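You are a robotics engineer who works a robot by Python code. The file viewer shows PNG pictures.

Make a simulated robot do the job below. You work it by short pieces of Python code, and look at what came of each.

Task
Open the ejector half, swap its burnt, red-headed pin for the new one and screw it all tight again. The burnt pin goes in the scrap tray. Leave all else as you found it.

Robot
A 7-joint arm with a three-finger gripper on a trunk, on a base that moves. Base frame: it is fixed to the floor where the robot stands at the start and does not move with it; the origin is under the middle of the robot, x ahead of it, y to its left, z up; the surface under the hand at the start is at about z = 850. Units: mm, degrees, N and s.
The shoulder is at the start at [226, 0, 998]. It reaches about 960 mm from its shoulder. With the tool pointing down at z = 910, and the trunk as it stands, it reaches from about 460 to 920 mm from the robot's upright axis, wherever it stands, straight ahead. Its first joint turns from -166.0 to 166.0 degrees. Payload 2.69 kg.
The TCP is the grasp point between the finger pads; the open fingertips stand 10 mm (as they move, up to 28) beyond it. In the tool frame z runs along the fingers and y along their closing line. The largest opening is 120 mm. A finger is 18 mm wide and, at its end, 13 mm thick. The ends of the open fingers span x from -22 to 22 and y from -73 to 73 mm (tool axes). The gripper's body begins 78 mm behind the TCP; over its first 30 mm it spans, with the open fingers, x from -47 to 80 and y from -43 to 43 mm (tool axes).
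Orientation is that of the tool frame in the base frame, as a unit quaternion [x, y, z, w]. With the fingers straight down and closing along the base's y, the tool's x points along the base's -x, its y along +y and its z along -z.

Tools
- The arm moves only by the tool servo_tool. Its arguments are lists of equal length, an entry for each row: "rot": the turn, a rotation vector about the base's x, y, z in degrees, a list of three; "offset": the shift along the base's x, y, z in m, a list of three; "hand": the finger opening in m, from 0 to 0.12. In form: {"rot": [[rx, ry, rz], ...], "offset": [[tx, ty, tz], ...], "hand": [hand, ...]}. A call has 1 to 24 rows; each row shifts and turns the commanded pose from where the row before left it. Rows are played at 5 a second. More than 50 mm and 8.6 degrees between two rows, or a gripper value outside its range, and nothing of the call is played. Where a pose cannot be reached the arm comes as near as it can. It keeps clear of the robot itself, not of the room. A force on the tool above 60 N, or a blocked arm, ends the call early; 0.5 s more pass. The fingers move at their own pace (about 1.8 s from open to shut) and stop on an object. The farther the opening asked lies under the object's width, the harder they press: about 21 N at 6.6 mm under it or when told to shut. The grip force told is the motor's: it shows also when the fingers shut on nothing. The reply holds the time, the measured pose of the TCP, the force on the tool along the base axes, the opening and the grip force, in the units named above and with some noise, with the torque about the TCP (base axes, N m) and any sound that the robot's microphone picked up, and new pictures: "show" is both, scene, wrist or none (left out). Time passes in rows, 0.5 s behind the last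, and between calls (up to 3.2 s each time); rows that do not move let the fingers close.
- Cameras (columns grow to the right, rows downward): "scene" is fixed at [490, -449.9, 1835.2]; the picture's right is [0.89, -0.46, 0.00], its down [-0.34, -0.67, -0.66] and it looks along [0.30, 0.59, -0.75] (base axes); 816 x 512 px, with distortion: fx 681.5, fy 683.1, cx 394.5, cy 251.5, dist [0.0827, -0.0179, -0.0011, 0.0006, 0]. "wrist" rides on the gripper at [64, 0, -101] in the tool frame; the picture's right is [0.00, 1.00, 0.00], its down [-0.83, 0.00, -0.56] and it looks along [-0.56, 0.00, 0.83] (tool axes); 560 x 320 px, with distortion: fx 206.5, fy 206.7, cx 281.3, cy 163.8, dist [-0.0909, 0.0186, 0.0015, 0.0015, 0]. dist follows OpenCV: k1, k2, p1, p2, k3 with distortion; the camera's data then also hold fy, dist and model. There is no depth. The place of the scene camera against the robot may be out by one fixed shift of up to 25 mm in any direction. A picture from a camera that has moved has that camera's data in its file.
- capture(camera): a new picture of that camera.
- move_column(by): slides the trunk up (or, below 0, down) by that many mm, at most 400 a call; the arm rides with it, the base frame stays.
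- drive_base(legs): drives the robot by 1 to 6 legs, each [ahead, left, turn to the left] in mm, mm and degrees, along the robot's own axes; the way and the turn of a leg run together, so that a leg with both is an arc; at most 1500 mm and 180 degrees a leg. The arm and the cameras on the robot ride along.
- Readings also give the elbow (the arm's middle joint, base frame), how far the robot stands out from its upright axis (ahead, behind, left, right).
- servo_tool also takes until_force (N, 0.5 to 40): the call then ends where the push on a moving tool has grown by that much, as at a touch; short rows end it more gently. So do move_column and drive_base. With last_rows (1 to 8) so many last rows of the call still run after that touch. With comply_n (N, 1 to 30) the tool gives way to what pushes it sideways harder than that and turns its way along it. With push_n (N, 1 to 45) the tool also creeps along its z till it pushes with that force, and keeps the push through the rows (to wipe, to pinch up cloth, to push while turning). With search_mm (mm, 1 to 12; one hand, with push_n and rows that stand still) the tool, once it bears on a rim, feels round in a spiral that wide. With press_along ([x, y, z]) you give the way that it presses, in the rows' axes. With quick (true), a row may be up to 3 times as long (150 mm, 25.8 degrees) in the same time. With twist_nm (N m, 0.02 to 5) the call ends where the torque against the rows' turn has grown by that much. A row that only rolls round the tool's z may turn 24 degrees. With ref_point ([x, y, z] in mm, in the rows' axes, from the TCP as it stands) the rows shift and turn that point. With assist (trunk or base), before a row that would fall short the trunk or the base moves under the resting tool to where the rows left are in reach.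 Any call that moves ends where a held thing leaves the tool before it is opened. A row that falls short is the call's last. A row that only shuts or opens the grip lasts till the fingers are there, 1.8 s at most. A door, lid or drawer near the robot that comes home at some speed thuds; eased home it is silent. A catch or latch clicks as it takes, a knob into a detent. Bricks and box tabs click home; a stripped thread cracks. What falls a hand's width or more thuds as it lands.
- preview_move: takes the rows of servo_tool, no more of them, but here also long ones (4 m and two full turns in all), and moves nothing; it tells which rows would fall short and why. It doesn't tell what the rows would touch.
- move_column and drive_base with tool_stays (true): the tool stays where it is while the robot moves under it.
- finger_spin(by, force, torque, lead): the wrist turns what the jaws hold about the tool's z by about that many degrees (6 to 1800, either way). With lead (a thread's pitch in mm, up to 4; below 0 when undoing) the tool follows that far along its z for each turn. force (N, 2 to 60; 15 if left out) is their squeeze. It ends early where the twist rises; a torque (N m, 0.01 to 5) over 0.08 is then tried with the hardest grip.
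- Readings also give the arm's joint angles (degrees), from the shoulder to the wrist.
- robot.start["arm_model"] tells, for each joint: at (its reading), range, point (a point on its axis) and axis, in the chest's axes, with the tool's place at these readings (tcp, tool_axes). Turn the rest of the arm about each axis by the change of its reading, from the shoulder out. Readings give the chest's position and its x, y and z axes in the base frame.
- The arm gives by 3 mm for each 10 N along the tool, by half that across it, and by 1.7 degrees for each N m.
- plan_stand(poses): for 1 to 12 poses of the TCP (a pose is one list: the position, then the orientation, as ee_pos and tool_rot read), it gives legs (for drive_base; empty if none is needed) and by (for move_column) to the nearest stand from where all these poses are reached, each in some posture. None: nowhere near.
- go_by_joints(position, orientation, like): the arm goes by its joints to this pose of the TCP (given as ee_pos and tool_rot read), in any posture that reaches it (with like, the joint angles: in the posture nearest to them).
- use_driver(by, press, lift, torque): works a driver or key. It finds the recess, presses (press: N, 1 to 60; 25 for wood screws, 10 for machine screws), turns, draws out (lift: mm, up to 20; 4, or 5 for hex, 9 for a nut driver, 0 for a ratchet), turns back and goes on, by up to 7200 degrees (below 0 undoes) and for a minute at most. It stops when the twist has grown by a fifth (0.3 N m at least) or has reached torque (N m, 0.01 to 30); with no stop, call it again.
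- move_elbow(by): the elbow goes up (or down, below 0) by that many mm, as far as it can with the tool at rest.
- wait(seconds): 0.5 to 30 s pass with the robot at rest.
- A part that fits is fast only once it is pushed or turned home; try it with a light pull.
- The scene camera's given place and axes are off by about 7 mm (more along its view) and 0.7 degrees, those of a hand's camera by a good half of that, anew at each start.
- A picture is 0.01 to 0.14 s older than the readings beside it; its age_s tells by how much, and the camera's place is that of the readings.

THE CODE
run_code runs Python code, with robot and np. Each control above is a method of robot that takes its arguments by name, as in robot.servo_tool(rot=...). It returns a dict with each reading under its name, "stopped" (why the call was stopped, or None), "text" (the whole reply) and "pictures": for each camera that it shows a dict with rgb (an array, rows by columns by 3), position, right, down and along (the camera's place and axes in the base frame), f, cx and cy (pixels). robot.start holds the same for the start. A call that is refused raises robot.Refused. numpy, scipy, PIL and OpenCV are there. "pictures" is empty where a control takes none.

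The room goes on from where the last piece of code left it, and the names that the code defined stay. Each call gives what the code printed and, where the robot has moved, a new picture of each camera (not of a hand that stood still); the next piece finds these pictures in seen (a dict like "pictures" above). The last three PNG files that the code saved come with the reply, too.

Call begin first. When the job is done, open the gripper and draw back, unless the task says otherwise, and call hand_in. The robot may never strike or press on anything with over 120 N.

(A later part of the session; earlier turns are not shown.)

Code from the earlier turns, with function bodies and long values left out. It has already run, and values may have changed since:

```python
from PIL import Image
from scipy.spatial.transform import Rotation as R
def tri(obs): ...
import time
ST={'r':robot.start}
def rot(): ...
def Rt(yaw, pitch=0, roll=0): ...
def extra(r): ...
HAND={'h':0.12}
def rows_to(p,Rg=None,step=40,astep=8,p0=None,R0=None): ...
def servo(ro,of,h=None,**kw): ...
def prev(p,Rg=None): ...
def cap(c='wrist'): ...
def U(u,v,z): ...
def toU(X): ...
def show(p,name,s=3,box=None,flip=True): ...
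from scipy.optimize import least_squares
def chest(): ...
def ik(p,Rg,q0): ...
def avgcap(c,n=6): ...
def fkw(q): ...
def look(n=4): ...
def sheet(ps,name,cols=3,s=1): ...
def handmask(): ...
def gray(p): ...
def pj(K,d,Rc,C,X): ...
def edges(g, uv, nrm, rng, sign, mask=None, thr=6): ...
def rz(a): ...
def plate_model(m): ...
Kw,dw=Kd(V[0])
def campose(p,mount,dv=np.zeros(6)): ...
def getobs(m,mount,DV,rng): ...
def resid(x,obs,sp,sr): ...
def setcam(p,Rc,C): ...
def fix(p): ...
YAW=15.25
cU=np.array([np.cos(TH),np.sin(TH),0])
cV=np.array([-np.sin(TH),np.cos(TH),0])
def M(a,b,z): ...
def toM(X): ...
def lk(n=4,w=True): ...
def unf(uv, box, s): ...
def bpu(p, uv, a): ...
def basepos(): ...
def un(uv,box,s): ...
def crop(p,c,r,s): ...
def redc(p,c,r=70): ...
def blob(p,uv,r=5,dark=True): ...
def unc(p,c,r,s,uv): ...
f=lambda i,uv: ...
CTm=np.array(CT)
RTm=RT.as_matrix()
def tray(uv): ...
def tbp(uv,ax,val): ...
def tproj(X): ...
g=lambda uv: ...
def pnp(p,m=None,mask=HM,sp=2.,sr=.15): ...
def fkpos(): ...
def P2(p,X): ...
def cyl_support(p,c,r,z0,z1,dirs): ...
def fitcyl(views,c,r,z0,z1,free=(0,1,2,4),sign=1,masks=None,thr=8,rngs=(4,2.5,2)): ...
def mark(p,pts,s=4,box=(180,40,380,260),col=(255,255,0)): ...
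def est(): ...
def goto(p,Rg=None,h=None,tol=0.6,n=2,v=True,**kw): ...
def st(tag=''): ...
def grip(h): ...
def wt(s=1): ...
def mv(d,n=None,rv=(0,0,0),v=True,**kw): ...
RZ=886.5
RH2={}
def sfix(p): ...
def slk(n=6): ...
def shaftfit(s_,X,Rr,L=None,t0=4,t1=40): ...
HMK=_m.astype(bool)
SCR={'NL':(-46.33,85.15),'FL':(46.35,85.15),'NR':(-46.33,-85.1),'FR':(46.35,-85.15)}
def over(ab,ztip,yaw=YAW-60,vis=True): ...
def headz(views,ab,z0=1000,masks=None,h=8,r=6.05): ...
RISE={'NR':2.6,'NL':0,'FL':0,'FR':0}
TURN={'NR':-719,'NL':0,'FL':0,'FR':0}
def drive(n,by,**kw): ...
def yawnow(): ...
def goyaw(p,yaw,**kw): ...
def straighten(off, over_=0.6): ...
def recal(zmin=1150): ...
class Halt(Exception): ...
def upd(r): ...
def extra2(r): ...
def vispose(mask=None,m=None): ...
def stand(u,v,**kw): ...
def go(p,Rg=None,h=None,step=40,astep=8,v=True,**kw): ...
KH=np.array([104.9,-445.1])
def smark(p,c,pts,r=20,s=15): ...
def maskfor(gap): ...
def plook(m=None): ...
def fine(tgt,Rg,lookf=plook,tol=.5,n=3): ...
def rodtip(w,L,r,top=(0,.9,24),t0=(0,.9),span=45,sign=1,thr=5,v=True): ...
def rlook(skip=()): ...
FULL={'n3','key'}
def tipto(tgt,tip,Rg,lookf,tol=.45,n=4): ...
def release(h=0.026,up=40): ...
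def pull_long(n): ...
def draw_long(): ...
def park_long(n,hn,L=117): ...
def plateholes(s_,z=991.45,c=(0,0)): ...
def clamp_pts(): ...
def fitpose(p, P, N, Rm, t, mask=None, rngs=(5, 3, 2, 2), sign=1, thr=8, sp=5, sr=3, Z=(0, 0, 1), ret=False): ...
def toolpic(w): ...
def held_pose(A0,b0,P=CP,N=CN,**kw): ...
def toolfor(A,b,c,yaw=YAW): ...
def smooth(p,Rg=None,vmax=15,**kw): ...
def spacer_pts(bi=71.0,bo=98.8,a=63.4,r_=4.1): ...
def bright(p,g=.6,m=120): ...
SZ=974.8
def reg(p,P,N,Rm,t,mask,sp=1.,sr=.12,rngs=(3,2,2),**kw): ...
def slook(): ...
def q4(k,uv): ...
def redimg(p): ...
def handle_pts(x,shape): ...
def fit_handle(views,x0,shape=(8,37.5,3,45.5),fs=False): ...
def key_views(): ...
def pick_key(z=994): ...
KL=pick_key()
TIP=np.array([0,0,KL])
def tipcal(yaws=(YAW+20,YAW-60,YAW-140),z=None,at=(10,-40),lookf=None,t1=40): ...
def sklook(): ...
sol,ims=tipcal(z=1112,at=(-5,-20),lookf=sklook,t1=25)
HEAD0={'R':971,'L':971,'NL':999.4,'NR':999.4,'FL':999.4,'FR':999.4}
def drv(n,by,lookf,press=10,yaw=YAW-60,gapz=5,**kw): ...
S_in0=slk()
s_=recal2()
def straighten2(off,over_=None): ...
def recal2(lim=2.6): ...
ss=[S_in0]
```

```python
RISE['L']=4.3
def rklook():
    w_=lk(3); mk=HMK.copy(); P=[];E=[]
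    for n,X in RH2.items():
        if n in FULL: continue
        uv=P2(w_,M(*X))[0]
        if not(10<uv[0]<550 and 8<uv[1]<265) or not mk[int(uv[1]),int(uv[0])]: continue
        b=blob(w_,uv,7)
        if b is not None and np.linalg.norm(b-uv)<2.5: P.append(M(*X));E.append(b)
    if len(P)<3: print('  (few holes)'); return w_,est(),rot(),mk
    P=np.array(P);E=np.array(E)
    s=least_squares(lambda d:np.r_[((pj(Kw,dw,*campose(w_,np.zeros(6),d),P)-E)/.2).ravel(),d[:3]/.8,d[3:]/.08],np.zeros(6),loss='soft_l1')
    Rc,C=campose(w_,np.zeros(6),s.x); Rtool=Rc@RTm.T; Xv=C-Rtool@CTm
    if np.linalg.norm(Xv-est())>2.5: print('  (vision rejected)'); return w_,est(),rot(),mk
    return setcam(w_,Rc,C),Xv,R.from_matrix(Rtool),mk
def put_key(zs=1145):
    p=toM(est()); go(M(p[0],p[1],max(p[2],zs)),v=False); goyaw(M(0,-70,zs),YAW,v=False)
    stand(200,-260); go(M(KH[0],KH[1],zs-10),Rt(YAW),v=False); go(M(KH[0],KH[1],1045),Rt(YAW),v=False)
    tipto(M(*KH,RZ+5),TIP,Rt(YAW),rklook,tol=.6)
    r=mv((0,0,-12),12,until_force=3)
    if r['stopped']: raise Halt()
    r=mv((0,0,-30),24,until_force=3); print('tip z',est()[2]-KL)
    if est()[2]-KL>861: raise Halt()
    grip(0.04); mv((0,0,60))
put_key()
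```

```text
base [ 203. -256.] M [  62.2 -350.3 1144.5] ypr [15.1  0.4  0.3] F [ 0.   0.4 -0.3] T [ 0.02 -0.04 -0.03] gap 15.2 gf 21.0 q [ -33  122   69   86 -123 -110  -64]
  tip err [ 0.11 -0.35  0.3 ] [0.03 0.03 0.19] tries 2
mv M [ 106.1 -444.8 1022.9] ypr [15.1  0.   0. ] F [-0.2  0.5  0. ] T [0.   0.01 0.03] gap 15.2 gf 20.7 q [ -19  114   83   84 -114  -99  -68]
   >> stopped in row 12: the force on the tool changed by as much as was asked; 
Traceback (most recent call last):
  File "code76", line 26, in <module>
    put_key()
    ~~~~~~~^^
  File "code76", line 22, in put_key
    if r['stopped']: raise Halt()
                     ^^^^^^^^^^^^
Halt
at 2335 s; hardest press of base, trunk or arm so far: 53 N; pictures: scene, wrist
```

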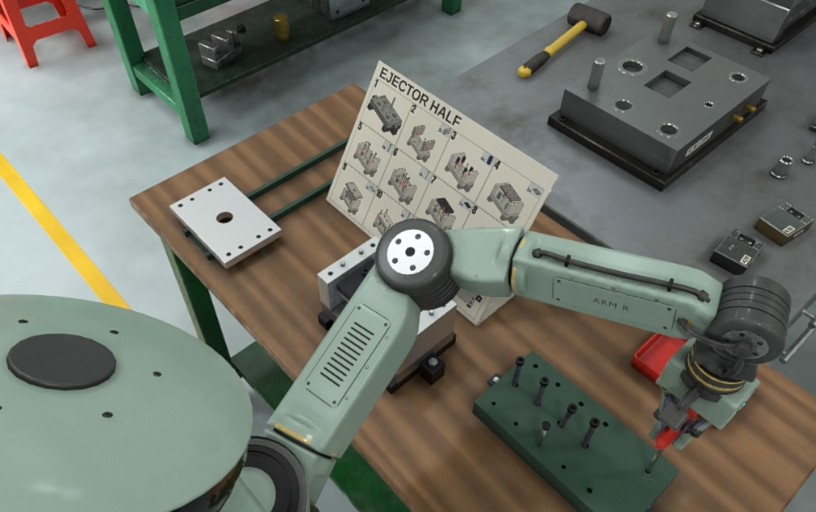

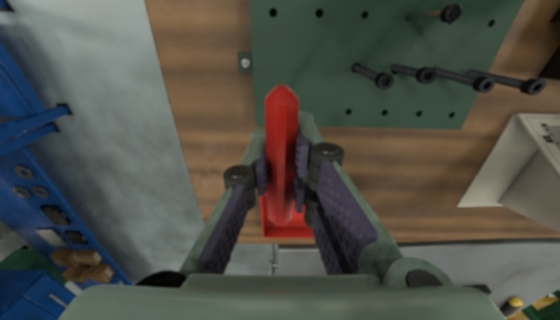

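```python
def insert(tgt,tip,Rg,lookf,depth,tries=5,f=3,zup=3):
    # tgt: mouth of the hole. returns True once the tip is 'depth' below it
    offs=[(0,0),(0,0),(.7,0),(-.7,0),(0,.7),(0,-.7),(1.2,0),(-1.2,0)]
    for k in range(tries):
        t=tgt+offs[k][0]*cU+offs[k][1]*cV
        tipto(t+[0,0,zup],tip,Rg,lookf,tol=.5,n=3)
        r=mv((0,0,-(zup+depth+1)),int(zup+depth+2),until_force=f,v=False)
        zt=(est()+rot().apply(tip))[2]; 
        if not r['stopped'] or zt<tgt[2]-min(depth-1,3): st('in'); return True
        wc,Xv,Rv,mk=lookf(); print('  rim: tip err',np.round(toU(Xv+Rv.apply(tip)-tgt),2))
        mv((0,0,zup),2,v=False)
    return False
wc,Xv,Rv,mk=rklook(); print(toM(Xv+Rv.apply(TIP)))
mv((0,0,3),2)
if not insert(M(*KH,RZ),TIP,Rt(YAW),rklook,7): raise Halt()
r=mv((0,0,-30),24,until_force=3); print('tip z',est()[2]-KL)
if est()[2]-KL>861: raise Halt()
grip(0.04); mv((0,0,60))
```

```text
[ 105.23 -445.02  887.4 ]
mv M [ 106.2 -444.8 1027.2] ypr [15.1 -0.1 -0.1] F [ 0.9  0.4 -0.8] T [ 0.01  0.02 -0.03] gap 15.2 gf 20.6 q [ -19  114   82   84 -114  -99  -68]
  tip err [-0.33  0.1  -0.53] [ 0.09  0.03 -0.31] tries 1
  rim: tip err [0.03 0.39 1.33]
  tip err [0.18 0.44 0.74] [0.08 0.05 0.22] tries 0
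  rim: tip err [0.4  0.05 1.22]
  tip err [-0.01  0.15 -0.88] [ 0.08 -0.01  0.22] tries 1
  rim: tip err [0.48 0.14 1.63]
  tip err [ 0.34 -0.13  0.28] [ 0.07  0.05 -0.26] tries 1
  rim: tip err [ 0.15 -0.46  1.07]
  tip err [-0.27  0.2  -0.15] [0.02 0.02 0.25] tries 3
in M [ 104.1 -444.3 1014.6] ypr [15.1  0.  -0.1] F [ 0.   0.  -0.3] T [-0.03 -0.   -0.01] gap 15.2 gf 20.9 q [ -19  112   82   86 -112  -99  -69]
mv M [ 105.  -444.2  992.5] ypr [15.1  0.2 -0.1] F [-1.1 -0.4 -1.1] T [-0.06  0.1   0.  ] gap 15.2 gf 21.3 q [ -19  110   83   87 -110  -98  -70]
   >> stopped in row 21: the force on the tool changed by as much as was asked; 
tip z 856.4186952384307
grip M [ 105.1 -444.2  993.9] ypr [15.1  0.2 -0.1] F [-0.  -0.5 -0.8] T [-0.02 -0.01  0.  ] gap 40.2 gf 0.1 q [ -19  110   82   87 -110  -98  -70]
   >> mean force: [-0.24, 0.07, -0.31]
mv M [ 105.1 -446.1 1053.9] ypr [15.1  0.2 -0.1] F [ 0.1  0.5 -0.3] T [ 0.   -0.02  0.  ] gap 40.2 gf 0.1 q [ -17  114   80   81 -114 -103  -68]
at 2369 s; hardest press of base, trunk or arm so far: 53 N; pictures: scene, wrist
```

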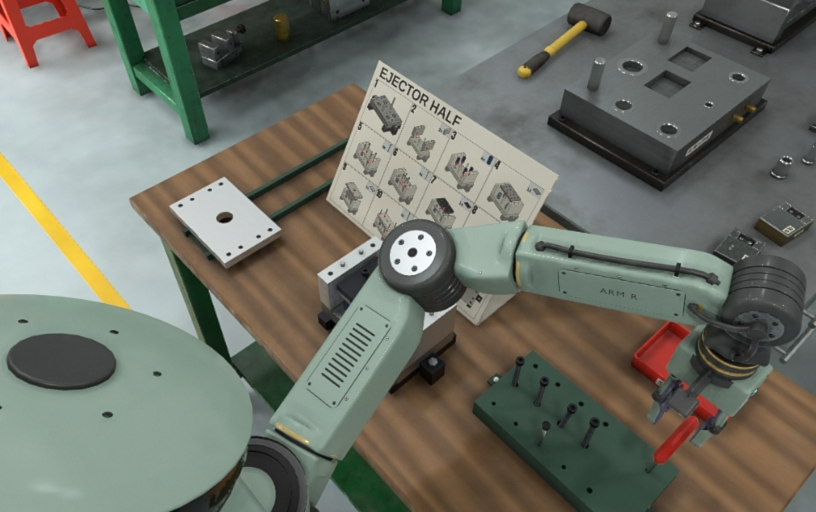

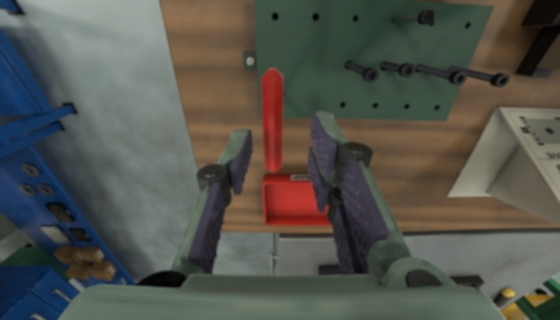

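```python
go(M(60,-380,1080),v=False); goyaw(M(0,-200,1080),YAW-90,v=False); HAND['h']=.095
stand(150,100)
go(M(0,-85,1040),Rt(YAW-90),v=False); grip(.095); go(M(0,-85,1000),Rt(YAW-90),v=False)
r=mv((0,0,-14),20,until_force=2.5); wt(.5); wc,Xv,Rv,mk=slook(); print(toM(Xv),Xv[2]-SZ,est()[2]-SZ)
mv((0,0,35))
```

```text
base [150.  98.] M [ -53.9  154.3 1078.9] ypr [-74.7  -0.2   0.6] F [ 0.4 -0.   0.3] T [ 0.01 -0.03  0.  ] gap 40.2 gf 0.0 q [ -61  109   58  112 -121 -110   28]
grip M [  -0.1  -84.8 1042.8] ypr [-74.7   0.    0. ] F [-0.  -0.1  0.4] T [0.   0.   0.01] gap 94.6 gf 0.0 q [ -23  115   77   94 -117 -100   14]
   >> mean force: [0.31, 0.17, -0.11]
mv M [ -0.6 -83.9 994.7] ypr [-74.7   0.    0. ] F [ 0.3  0.4 -0.3] T [ 0.02 -0.01 -0.01] gap 94.6 gf 0.1 q [ -24  112   80   99 -113  -96   12]
   >> stopped in row 9: the force on the tool changed by as much as was asked; 
wait M [ -0.2 -84.2 995.6] ypr [-74.7   0.    0. ] F [-0.8 -0.3 -0.2] T [0.   0.01 0.  ] gap 94.6 gf 0.0 q [ -24  112   80   99 -113  -96   12]
   >> mean force: [0.43, 0.18, 0.07]
[ -0.11 -84.14 995.96] 21.161622333775995 20.7659081996095
mv M [  -1.3  -84.1 1030.5] ypr [-74.7   0.    0. ] F [ 0.8 -0.5  0. ] T [ 0.05 -0.02  0.01] gap 94.6 gf 0.0 q [ -23  114   77   96 -115 -100   13]
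at 2384 s; hardest press of base, trunk or arm so far: 53 N; pictures: scene, wrist
```

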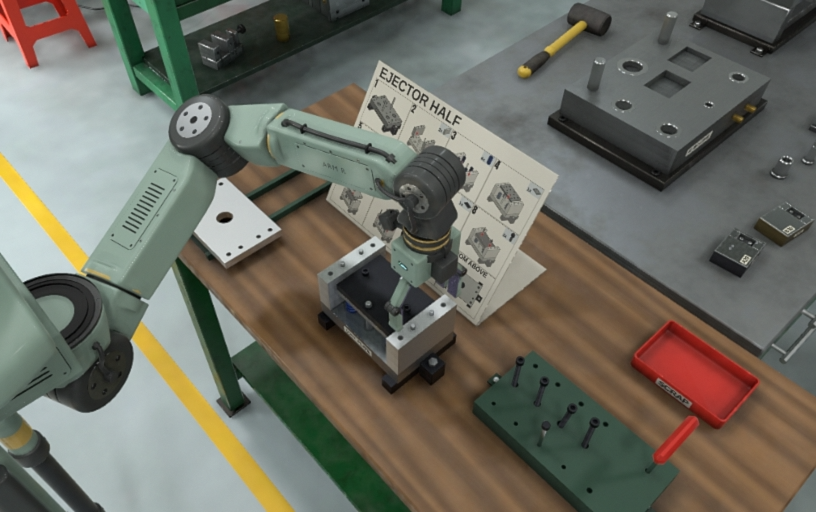

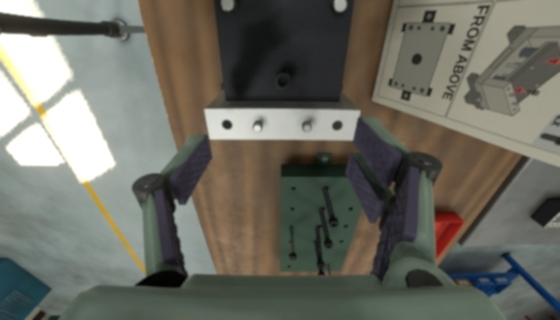

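```python
go(M(0,0,1020),Rt(YAW-90),.108,v=False); grip(.108); go(M(0,0,990),Rt(YAW-90),v=False)
r=go(M(0,0,974),step=2,until_force=4)
wc,Xv,Rv,mk=fine(M(0,0,974),Rt(YAW-90),slook,tol=.5)
grip(0.0); wt(1); wc,Xv1,Rv1,mk=slook(); print(toM(Xv1)); s0=slk()
for i in range(5):
    r=mv((0,0,1.8),3,v=False); wt(1)
s1=slk()
sheet([crop(bright(p,.7,200),(380,305),50,7) for p in (s0,s1)],'s1.png',2)
```

```text
grip M [   0.5    0.6 1020.6] ypr [-74.7  -0.1  -0.1] F [-0.6  0.3  0.9] T [-0.    0.02  0.02] gap 107.8 gf 0.1 q [ -37  111   73  103 -115 -100   18]
   >> mean force: [-0.55, -0.23, 0.32]
go M [  1.2  -1.  972.9] ypr [-74.7   0.    0. ] F [ 0.3  0.7 -0.5] T [0.02 0.   0.  ] gap 107.8 gf 0.1 q [ -37  108   77  107 -111  -96   17]
  fine err [-0.03 -0.47  0.43] [ 0.1  -0.05 -0.09]
grip M [ -0.5  -1.1 975.3] ypr [-74.7   0.    0. ] F [-0.7  0.5  1.4] T [-0.04 -0.04 -0.03] gap 96.0 gf 20.9 q [ -37  109   78  107 -112  -96   17]
   >> mean force: [0.0, 0.14, 0.49]
wait M [ -0.6  -0.9 975.3] ypr [-74.7  -0.1  -0.1] F [-0.8  0.  -0.5] T [-0.09 -0.55  0.05] gap 96.0 gf 20.9 q [ -37  109   78  107 -112  -96   17]
   >> mean force: [-0.17, 0.08, 0.32]
[ -0.19  -0.46 974.59]
wait M [ -0.7  -0.4 974.7] ypr [-74.7  -0.2  -0. ] F [-0.4 -1.1 -4.9] T [-0.19 -0.34 -0.03] gap 96.0 gf 20.2 q [ -38  109   77  108 -112  -96   17]
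   >> mean force: [1.44, -0.67, -5.21]
wait M [  0.1  -0.1 974.8] ypr [-74.7   0.    0. ] F [ -0.5   0.5 -10.9] T [-0.02 -0.1   0.  ] gap 96.0 gf 20.9 q [ -38  109   77  107 -112  -96   17]
   >> mean force: [-0.21, -0.09, -11.24]
wait M [ -0.8   0.4 975.2] ypr [-74.7  -0.1  -0.1] F [  1.1  -0.2 -12.5] T [-0.02 -0.05 -0.02] gap 96.0 gf 21.1 q [ -38  109   77  108 -112  -96   17]
   >> mean force: [1.14, 0.19, -12.77]
wait M [ -0.3  -0.7 976.7] ypr [-74.7  -0.1  -0.1] F [ -0.5  -0.1 -12.5] T [0.01 0.02 0.  ] gap 96.0 gf 20.7 q [ -37  109   77  107 -112  -96   17]
   >> mean force: [-0.61, -0.57, -12.93]
wait M [ -0.1  -1.  978.1] ypr [-74.7  -0.1  -0.1] F [  1.3   0.2 -12.5] T [-0.01  0.01 -0.02] gap 96.0 gf 21.0 q [ -37  109   77  107 -112  -96   17]
   >> mean force: [-0.17, 0.32, -12.82]
at 2404 s; hardest press of base, trunk or arm so far: 53 N; pictures: scene, wrist, s1.png
```

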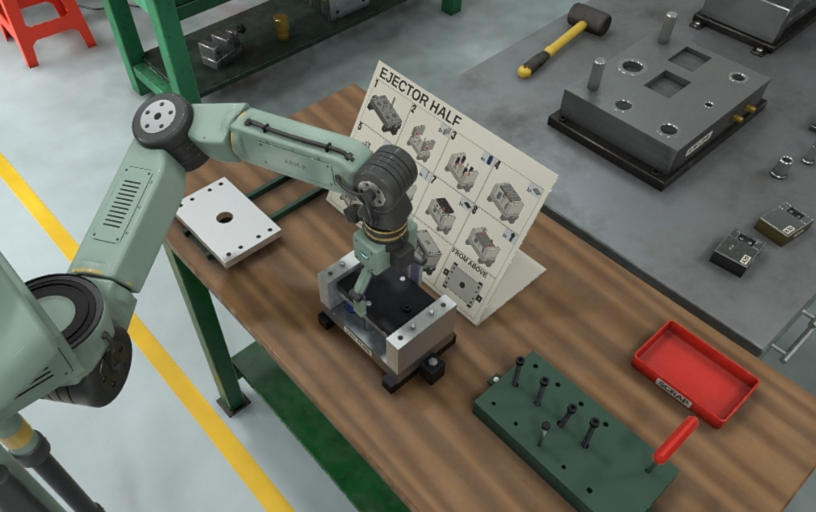

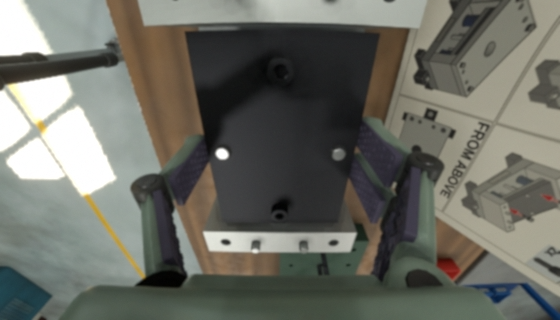

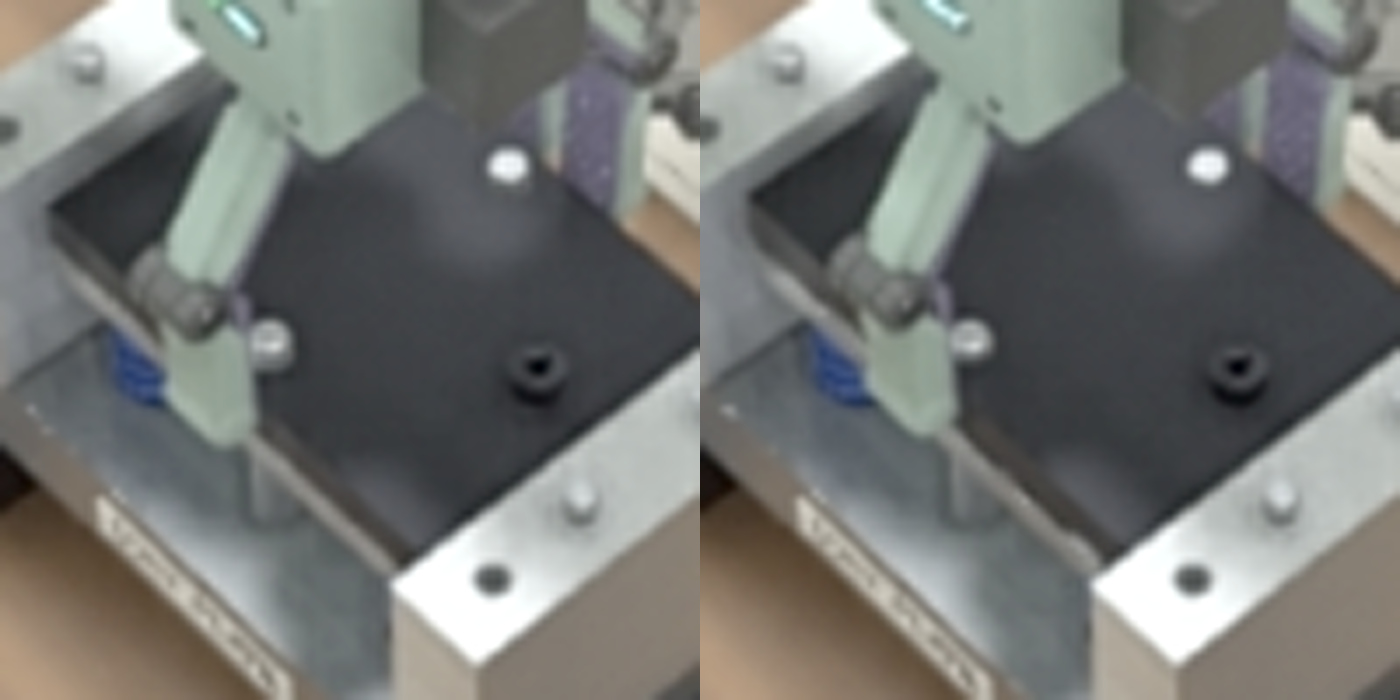

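```python
for i in range(4):
    r=mv((0,0,2),4,v=False,until_force=5); F=wt(1)
    if F[2]<-17: raise Halt()
s2=slk()
r=mv((0,0,14),20,until_force=5); wt(1)
if r['stopped']: raise Halt()
s3=slk()
sheet([crop(bright(p,.7,200),(380,305),50,7) for p in (s2,s3)],'s1.png',2)
```

```text
wait M [ -0.4  -0.1 981.1] ypr [-74.7  -0.1  -0.1] F [  0.9  -3.4 -12.4] T [-0.04 -0.02  0.01] gap 96.0 gf 20.8 q [ -37  109   77  107 -112  -96   17]
   >> mean force: [0.78, -1.92, -13.27]
wait M [ -0.4  -0.9 982.7] ypr [-74.7  -0.1  -0.1] F [  0.4  -2.  -13.6] T [-0.02  0.01 -0.01] gap 96.0 gf 21.1 q [ -37  109   76  107 -112  -96   17]
   >> mean force: [1.07, -1.15, -13.17]
wait M [  0.2   0.6 985. ] ypr [-74.7  -0.1  -0.1] F [ -0.7  -1.6 -13.1] T [-0.06  0.01  0.  ] gap 96.0 gf 20.8 q [ -37  109   76  107 -113  -97   17]
   >> mean force: [0.23, -1.71, -13.1]
wait M [ -1.3  -0.3 987.2] ypr [-74.7  -0.1  -0.1] F [  0.9   0.3 -12.2] T [ 0.03 -0.03  0.03] gap 96.0 gf 20.7 q [ -37  110   76  106 -113  -97   17]
   >> mean force: [0.56, 0.67, -12.65]
mv M [  -0.3   -0.6 1005.4] ypr [-74.7  -0.1  -0.1] F [ -1.7   0.2 -12.5] T [ 0.   -0.03  0.02] gap 96.0 gf 20.8 q [ -37  111   74  105 -114  -98   18]
wait M [  -0.5   -0.4 1004.8] ypr [-74.7  -0.1  -0.1] F [ -0.7  -0.4 -12.9] T [ 0.01 -0.   -0.02] gap 96.0 gf 20.9 q [ -37  110   74  105 -114  -98   18]
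   >> mean force: [0.03, 0.06, -13.14]
at 2418 s; hardest press of base, trunk or arm so far: 53 N; pictures: scene, wrist, s1.png
```

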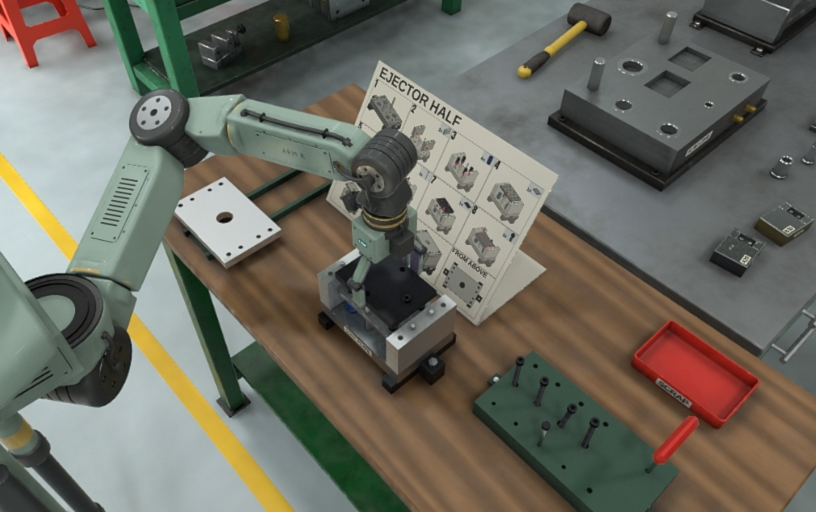

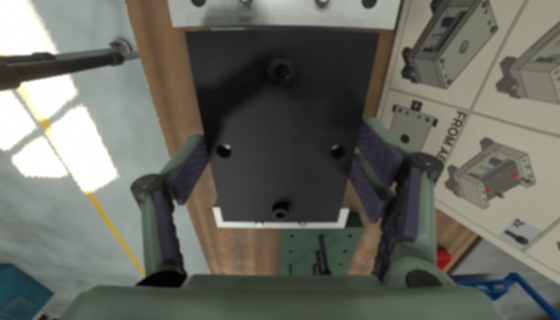

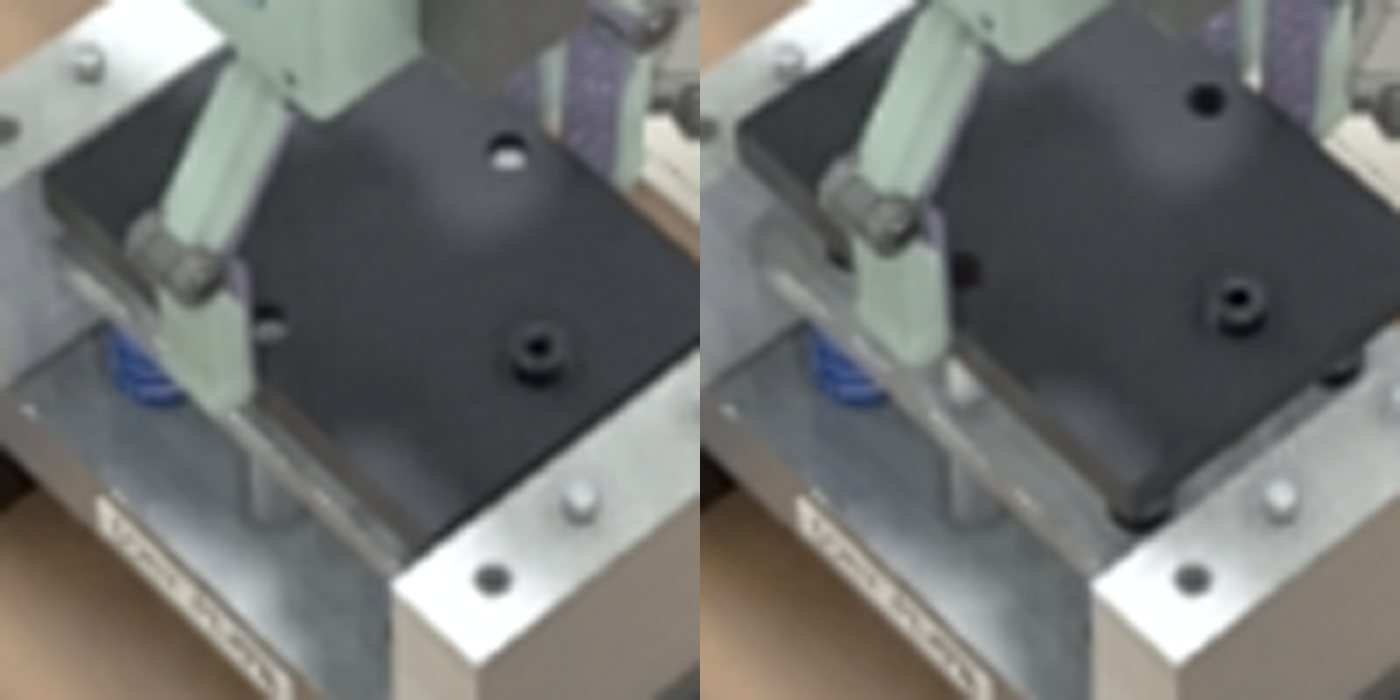

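```python
EJW=lk(); EJ_T0=(Xv1.copy(),Rv1)
smooth(M(0,0,1050),Rt(YAW-90),10)
smooth(M(0,330,1045),Rt(YAW-90))
smooth(M(68,390.4,1000),Rt(YAW-90),10)
smooth(M(68,390.4,915),Rt(YAW-90),10); wt(1)
w=lk(); s_=slk()
pts=[M(a,b,866.4) for a in (-10,20,50,100,130,160) for b in (345.5,355.5,425.3,435.3)]
Image.fromarray(mark(w,P2(w,pts),3,(100,0,460,270))).save('s1.png')
Image.fromarray(crop(s_,(300,190),70,6)).save('s2.png')
```

```text
smooth M [  -0.9    0.8 1050.3] ypr [-74.7  -0.1  -0.1] F [  0.7  -0.5 -13.1] T [-0.01  0.01 -0.03] gap 96.0 gf 20.5 q [ -36  114   71  101 -117 -103   19]
smooth M [   0.7  329.6 1045.4] ypr [-74.7   0.    0.3] F [  1.2   0.4 -13.5] T [-0.01  0.02 -0.02] gap 96.0 gf 20.9 q [ -76  108   68   99 -112 -107   60]
smooth M [  67.5  391.4 1000.2] ypr [-74.7   0.    0. ] F [  0.3   0.7 -13.2] T [-0.01  0.    0.02] gap 96.0 gf 21.4 q [ -69  104   76   84 -103 -105   72]
smooth M [ 68.4 390.2 915.4] ypr [-74.7   0.    0. ] F [  0.4   0.2 -12.9] T [ 0.02  0.   -0.02] gap 96.0 gf 21.0 q [-71  98  81  90 -98 -98  70]
wait M [ 68.3 389.9 915.5] ypr [-74.7   0.    0. ] F [ -0.3  -0.3 -13. ] T [-0.04 -0.04  0.02] gap 96.0 gf 20.4 q [-71  98  81  90 -98 -98  70]
   >> mean force: [0.02, 0.07, -12.85]
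at 2437 s; hardest press of base, trunk or arm so far: 53 N; pictures: scene, wrist, s1.png, s2.png
```

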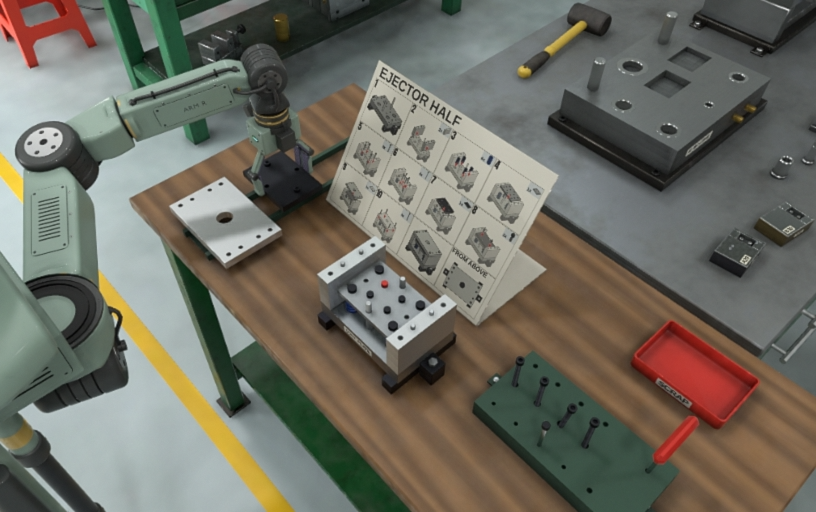

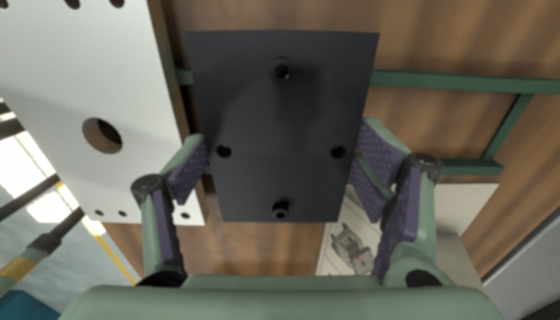

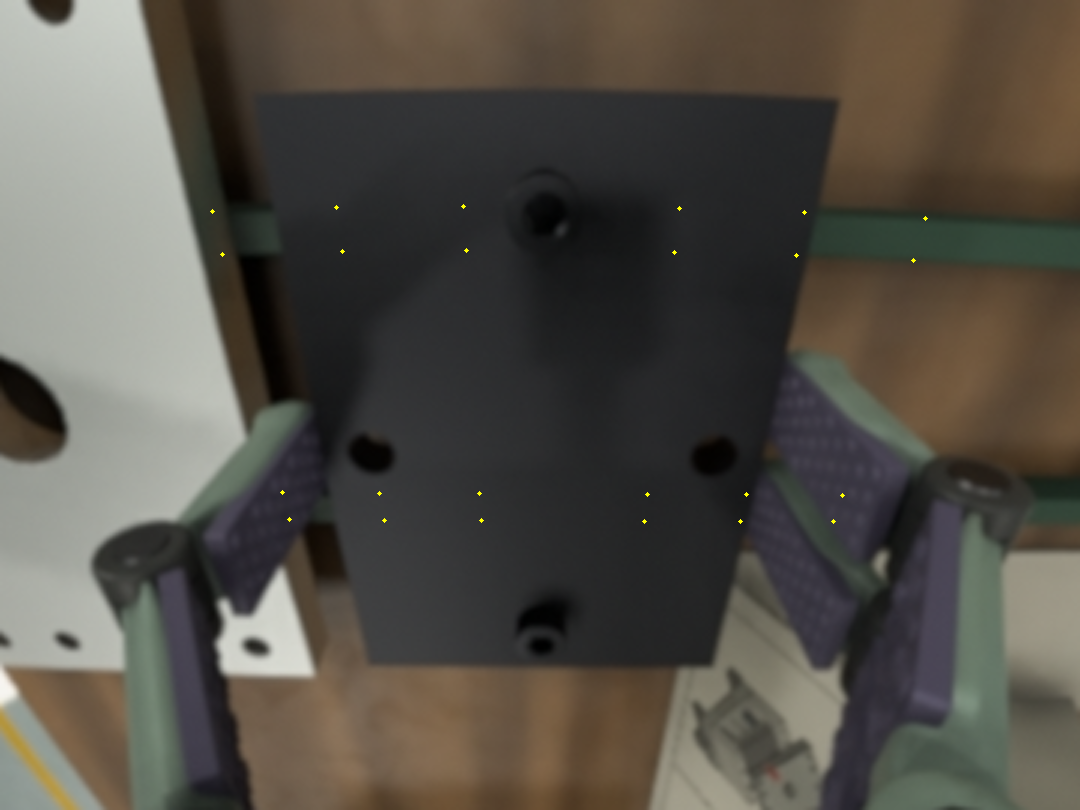

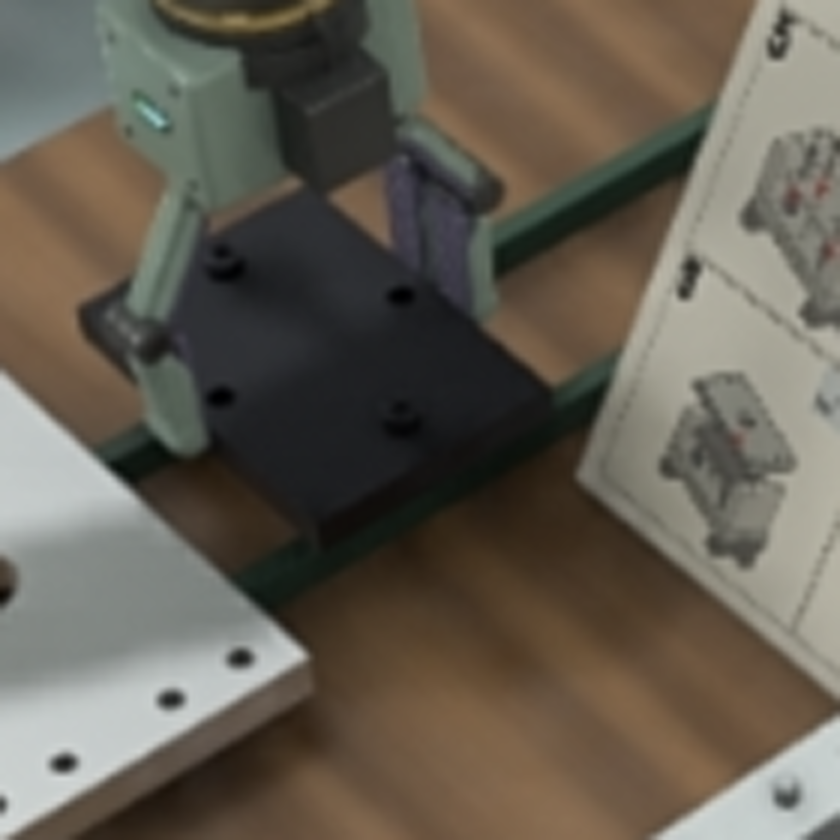

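```python
mv((0,0,-18),9)
r=mv((0,0,-14),24,until_force=6); F=wt(1)
for i in range(8):
    if F[2]>-2: break
    mv((0,0,-1.2),2,v=False); F=wt(1)
EJ_REST=(est(),rot()); EJW2=lk()
grip(0.105); r=mv((0,0,40),10,until_force=4)
go(M(68,390,1000),v=False); EJW3=lk(); go(M(0,330,1050),v=False); go(M(0,0,1050),v=False)
IV=[]
for (a,b,z,yaw) in [(0,0,1020,YAW-90),(10,20,1005,YAW-90),(10,20,1010,YAW-45),(10,20,1010,YAW),(0,20,1010,YAW-180)]:
    goyaw(M(a,b,z),yaw,v=False); IV.append(slook()[0])
sheet([crop(p,(281,115),100,3) for p in IV]+[crop(slk(),(385,300),50,6)],'s1.png',3)
```

```text
mv M [ 68.3 389.9 896.9] ypr [-74.7   0.    0. ] F [ -0.4   0.3 -13. ] T [-0.02 -0.03 -0.01] gap 96.0 gf 20.2 q [-71  96  83  91 -96 -97  70]
mv M [ 67.7 388.5 893.6] ypr [-74.7   0.1  -0.1] F [ -0.1  -0.3 -13. ] T [-0.03 -0.    0.  ] gap 96.0 gf 20.3 q [-71  96  83  91 -96 -97  70]
   >> stopped in row 12: the force on the tool changed by as much as was asked; 
wait M [ 68.1 389.3 894.6] ypr [-74.7   0.    0. ] F [  0.2   0.  -13.2] T [-0.    0.03  0.02] gap 96.0 gf 20.7 q [-71  96  83  91 -96 -97  70]
   >> mean force: [-0.04, -0.08, -12.78]
wait M [ 67.7 390.1 892.8] ypr [-74.7   0.    0. ] F [ -0.6  -0.  -13.3] T [ 0.02 -0.01  0.  ] gap 96.0 gf 20.8 q [-71  96  83  91 -96 -97  70]
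   >> mean force: [0.27, 0.29, -13.29]
wait M [ 67.4 390.3 892.2] ypr [-74.7   0.    0. ] F [  0.   -0.6 -11.6] T [-0.03  0.03 -0.02] gap 96.0 gf 20.5 q [-71  96  83  91 -96 -97  70]
   >> mean force: [-0.07, -0.26, -12.27]
wait M [ 67.4 389.9 892.6] ypr [-74.7   0.    0. ] F [  0.3  -0.8 -10.2] T [ 0.08  0.02 -0.05] gap 96.0 gf 20.6 q [-71  96  83  91 -96 -97  70]
   >> mean force: [0.06, 0.27, -10.88]
wait M [ 67.5 390.1 892.4] ypr [-74.7   0.    0. ] F [-0.5 -0.6 -6.6] T [-0.   -0.35 -0.08] gap 96.0 gf 20.5 q [-71  96  83  91 -96 -97  70]
   >> mean force: [0.11, 0.02, -8.17]
wait M [ 67.6 389.7 892.2] ypr [-74.7   0.2  -0.1] F [-0.1  0.9 -3.7] T [-0.12 -0.42  0.02] gap 96.0 gf 20.7 q [-71  96  83  91 -96 -97  70]
   >> mean force: [0.08, -0.35, -2.68]
wait M [ 67.3 389.1 891.6] ypr [-74.7   0.    0. ] F [ 2.  -0.6 -0.2] T [ 0.02  0.08 -0.01] gap 96.0 gf 21.0 q [-71  96  83  91 -96 -97  70]
   >> mean force: [0.0, 0.25, -0.52]
grip M [ 68.  388.9 896. ] ypr [-74.7   0.    0. ] F [-0.7 -0.5 -0.2] T [0.   0.   0.01] gap 104.8 gf 0.1 q [-71  96  82  91 -96 -97  70]
   >> mean force: [-0.46, -0.22, 0.19]
mv M [ 68.  388.4 927.1] ypr [-74.7   0.    0. ] F [ 0.1  0.4 -0.2] T [ 0.01 -0.03  0.03] gap 104.8 gf 0.1 q [ -71   98   80   89  -98 -100   70]
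at 2476 s; hardest press of base, trunk or arm so far: 53 N; pictures: scene, wrist, s1.png
```

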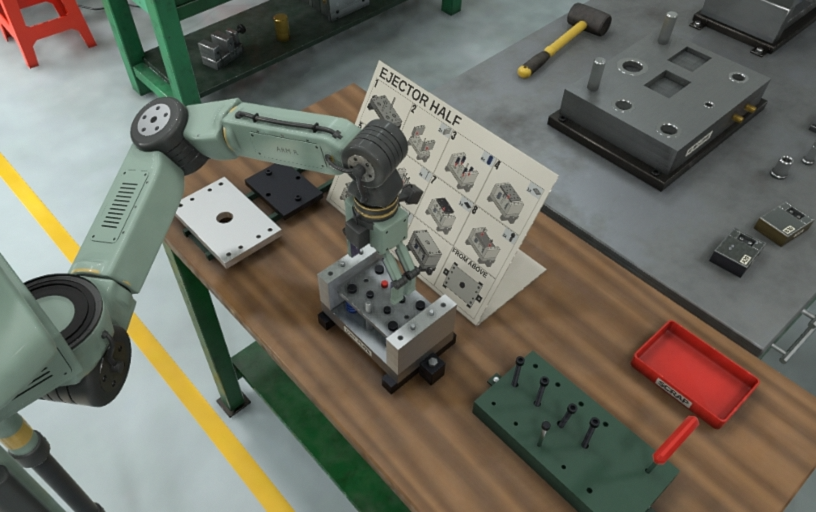

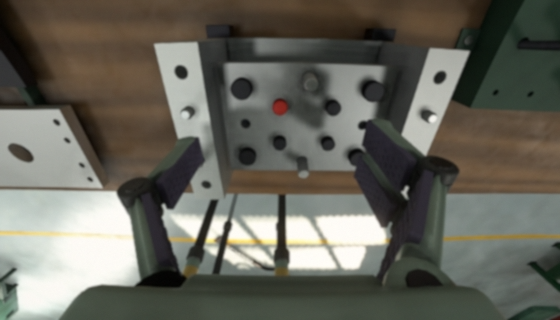

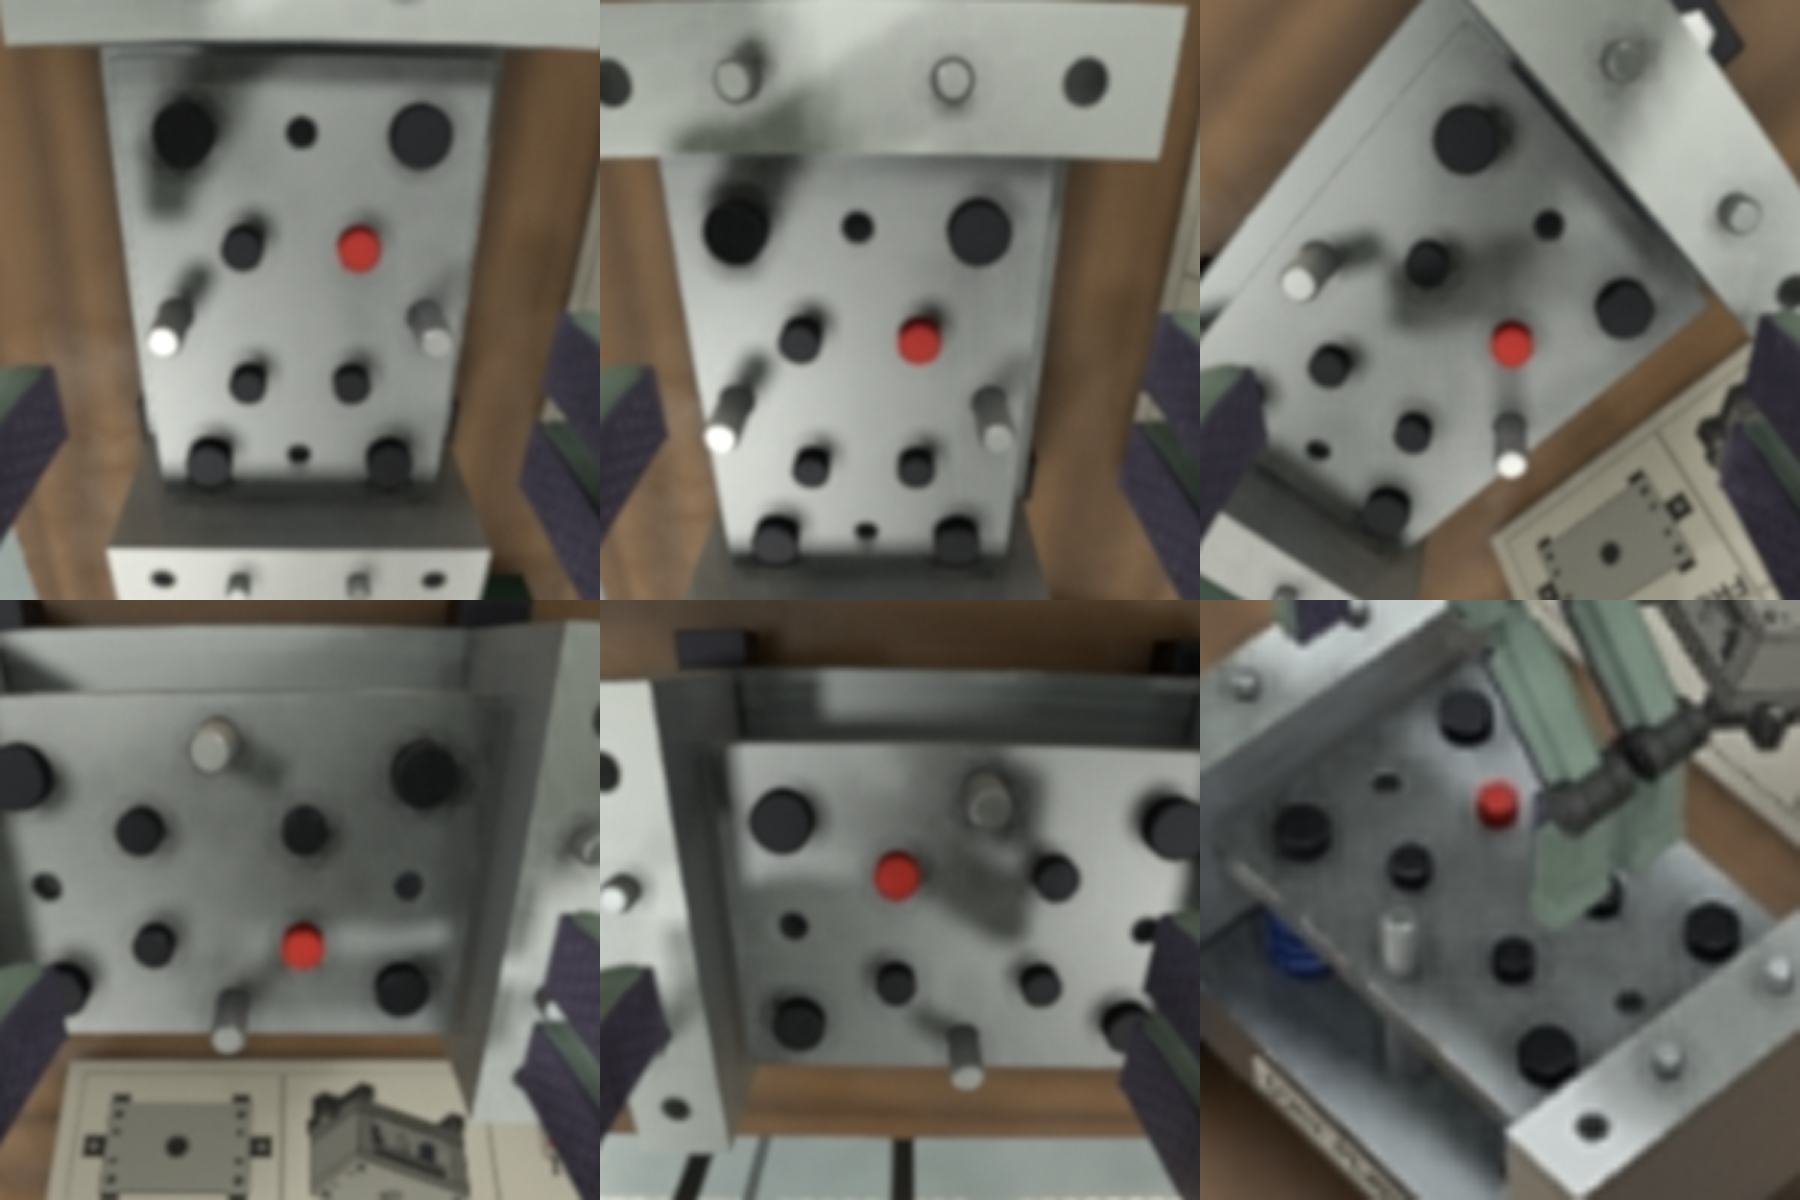

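```python
def q3(k,uv): return (IV[k],unc(IV[k],(281,115),100,3,(uv[0]%600,uv[1]%600)))
for n,o in [('thrL',[q3(0,(301,132)),q3(1,(857,227)),q3(2,(1548,225)),q3(3,(408,886)),q3(4,(793,926))]),('thrR',[q3(0,(299,454)),q3(1,(866,531)),q3(2,(1318,450)),q3(3,(47,887))]),
 ('red',[q3(0,(360,251)),q3(1,(919,344)),q3(2,(1511,346)),q3(3,(303,948)),q3(4,(897,878))]),('pilN',[q3(0,(163,342)),q3(1,(720,438)),q3(2,(1298,283)),q3(3,(211,752)),q3(4,(967,1074))]),('pilF',[q3(0,(436,342)),q3(1,(998,438)),q3(2,(1511,466)),q3(3,(228,1037))])]:
    X,e=tri(o); print(n,toM(X),np.abs(e).max())
mk105=maskfor(105)
PINS={}
for n,c,r_ in [('e1',(-17,22),6),('e2',(-17,-22),6),('e3',(17,-22),6),('red',(17,22),6),('r1',(-31,50),8),('r2',(31,50),8),('r3',(31,-50),8),('r4',(-31,-50),8)]:
    x_,e,k=fitcyl(IV,c,r_,951,957,masks=[mk105]*5); PINS[n]=x_; print(n,x_,round(e,2),k)
```

```text
thrL [ -0.13  50.19 949.13] 0.3
thrR [ -0.11 -50.15 949.68] 0.2
red [ 16.05  20.92 955.39] 0.3
pilN [-37.2    0.04 969.6 ] 0.7
pilF [ 37.19  -0.02 969.65] 1.1
e1 [-16.02  21.12   5.83 951.   955.93] 0.13 5
e2 [-16.05 -21.06   5.8  951.   956.05] 0.17 5
e3 [ 16.07 -21.05   5.84 951.   955.86] 0.14 5
red [ 16.12  21.06   6.17 951.   955.45] 0.09 5
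r1 [-30.09  50.23   7.89 951.   955.78] 0.19 5
r2 [ 30.16  50.21   7.84 951.   955.82] 0.1 5
r3 [ 30.17 -50.06   7.82 951.   955.33] 0.18 5
r4 [-30.18 -49.86   7.58 951.   959.73] 0.28 3
at 2476 s; hardest press of base, trunk or arm so far: 53 N; pictures: none, as the robot has not moved
```

```python
RED=np.array([16.1,21.06]); RETZ=949.4
obst=[((-16,21.1),6),((16,-21),6),((-16,-21),6),((30.15,50.2),8),((-30.1,50.2),8),((37.2,0),6.5)]
def clear(yaw,g):
    Q=(rz(YAW).T@Rt(yaw).as_matrix())[:2,:2]; best=99
    for c,r_ in obst:
        q=Q.T@(np.array(c)-RED)+[0,.9]
        for (x0,x1,y0,y1) in ((-9,9,-g/2-13,-g/2),(-22,22,g/2,g/2+13)):
            best=min(best,np.hypot(max(x0-q[0],0,q[0]-x1),max(y0-q[1],0,q[1]-y1))-r_)
    return best
print([(int(y),round(clear(y,18),1)) for y in np.arange(-240,135,10)+.25])
```

```text
[(-239, np.float64(3.9)), (-229, np.float64(2.0)), (-219, np.float64(-0.8)), (-209, np.float64(-4.3)), (-199, np.float64(-1.7)), (-189, np.float64(-0.5)), (-179, np.float64(-2.7)), (-169, np.float64(-5.6)), (-159, np.float64(-4.8)), (-149, np.float64(-1.8)), (-139, np.float64(0.4)), (-129, np.float64(1.8)), (-119, np.float64(2.2)), (-109, np.float64(1.8)), (-99, np.float64(0.4)), (-89, np.float64(-1.8)), (-79, np.float64(-4.7)), (-69, np.float64(-5.7)), (-59, np.float64(-5.5)), (-49, np.float64(-4.1)), (-39, np.float64(-0.9)), (-29, np.float64(1.4)), (-19, np.float64(2.8)), (-9, np.float64(3.2)), (0, np.float64(2.7)), (10, np.float64(1.2)), (20, np.float64(-1.3)), (30, np.float64(-4.6)), (40, np.float64(-5.0)), (50, np.float64(-1.8)), (60, np.float64(-4.2)), (70, np.float64(-0.8)), (80, np.float64(-1.2)), (90, np.float64(0.1)), (100, np.float64(3.6)), (110, np.float64(4.9)), (120, np.float64(3.9)), (130, np.float64(2.0))]
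at 2476 s; hardest press of base, trunk or arm so far: 53 N; pictures: none, as the robot has not moved
```

```python
PY=-9.5; Rp=Rt(PY)
goyaw(M(*RED,1025),PY,v=False); grip(.018)
hp=np.array([0,.8,0])
tg=lambda z: M(*RED,z)-Rp.apply(hp)
go(tg(1000),Rp,v=False); wc,Xv,Rv,mk=fine(tg(987),Rp,slook,tol=.45,n=4)
r=mv((0,0,-11),16,until_force=2.5); wc,Xv,Rv,mk=slook(); print(toM(Xv+Rv.apply(hp)))
Image.fromarray(crop(wc,(281,140),50,8)).save('s1.png')
```

```text
grip M [  16.7   22.5 1025.5] ypr [-9.4  0.   0. ] F [ 0.2 -0.1 -0.2] T [0.01 0.01 0.  ] gap 18.3 gf 0.0 q [ -39  113   75  101 -116  -99  -42]
   >> mean force: [0.13, 0.02, 0.09]
  fine err [-0.17  0.23  0.17] [ 0.12 -0.24 -0.21]
mv M [ 16.9  20.2 977.6] ypr [-9.5  0.1 -0.6] F [-0.5  0.1 -0.6] T [ 0.01 -0.01  0.02] gap 18.3 gf 0.1 q [ -40  109   78  105 -112  -96  -44]
   >> stopped in row 16: the force on the tool changed by as much as was asked; 
[ 16.64  21.21 979.29]
at 2491 s; hardest press of base, trunk or arm so far: 53 N; pictures: scene, wrist, s1.png
```

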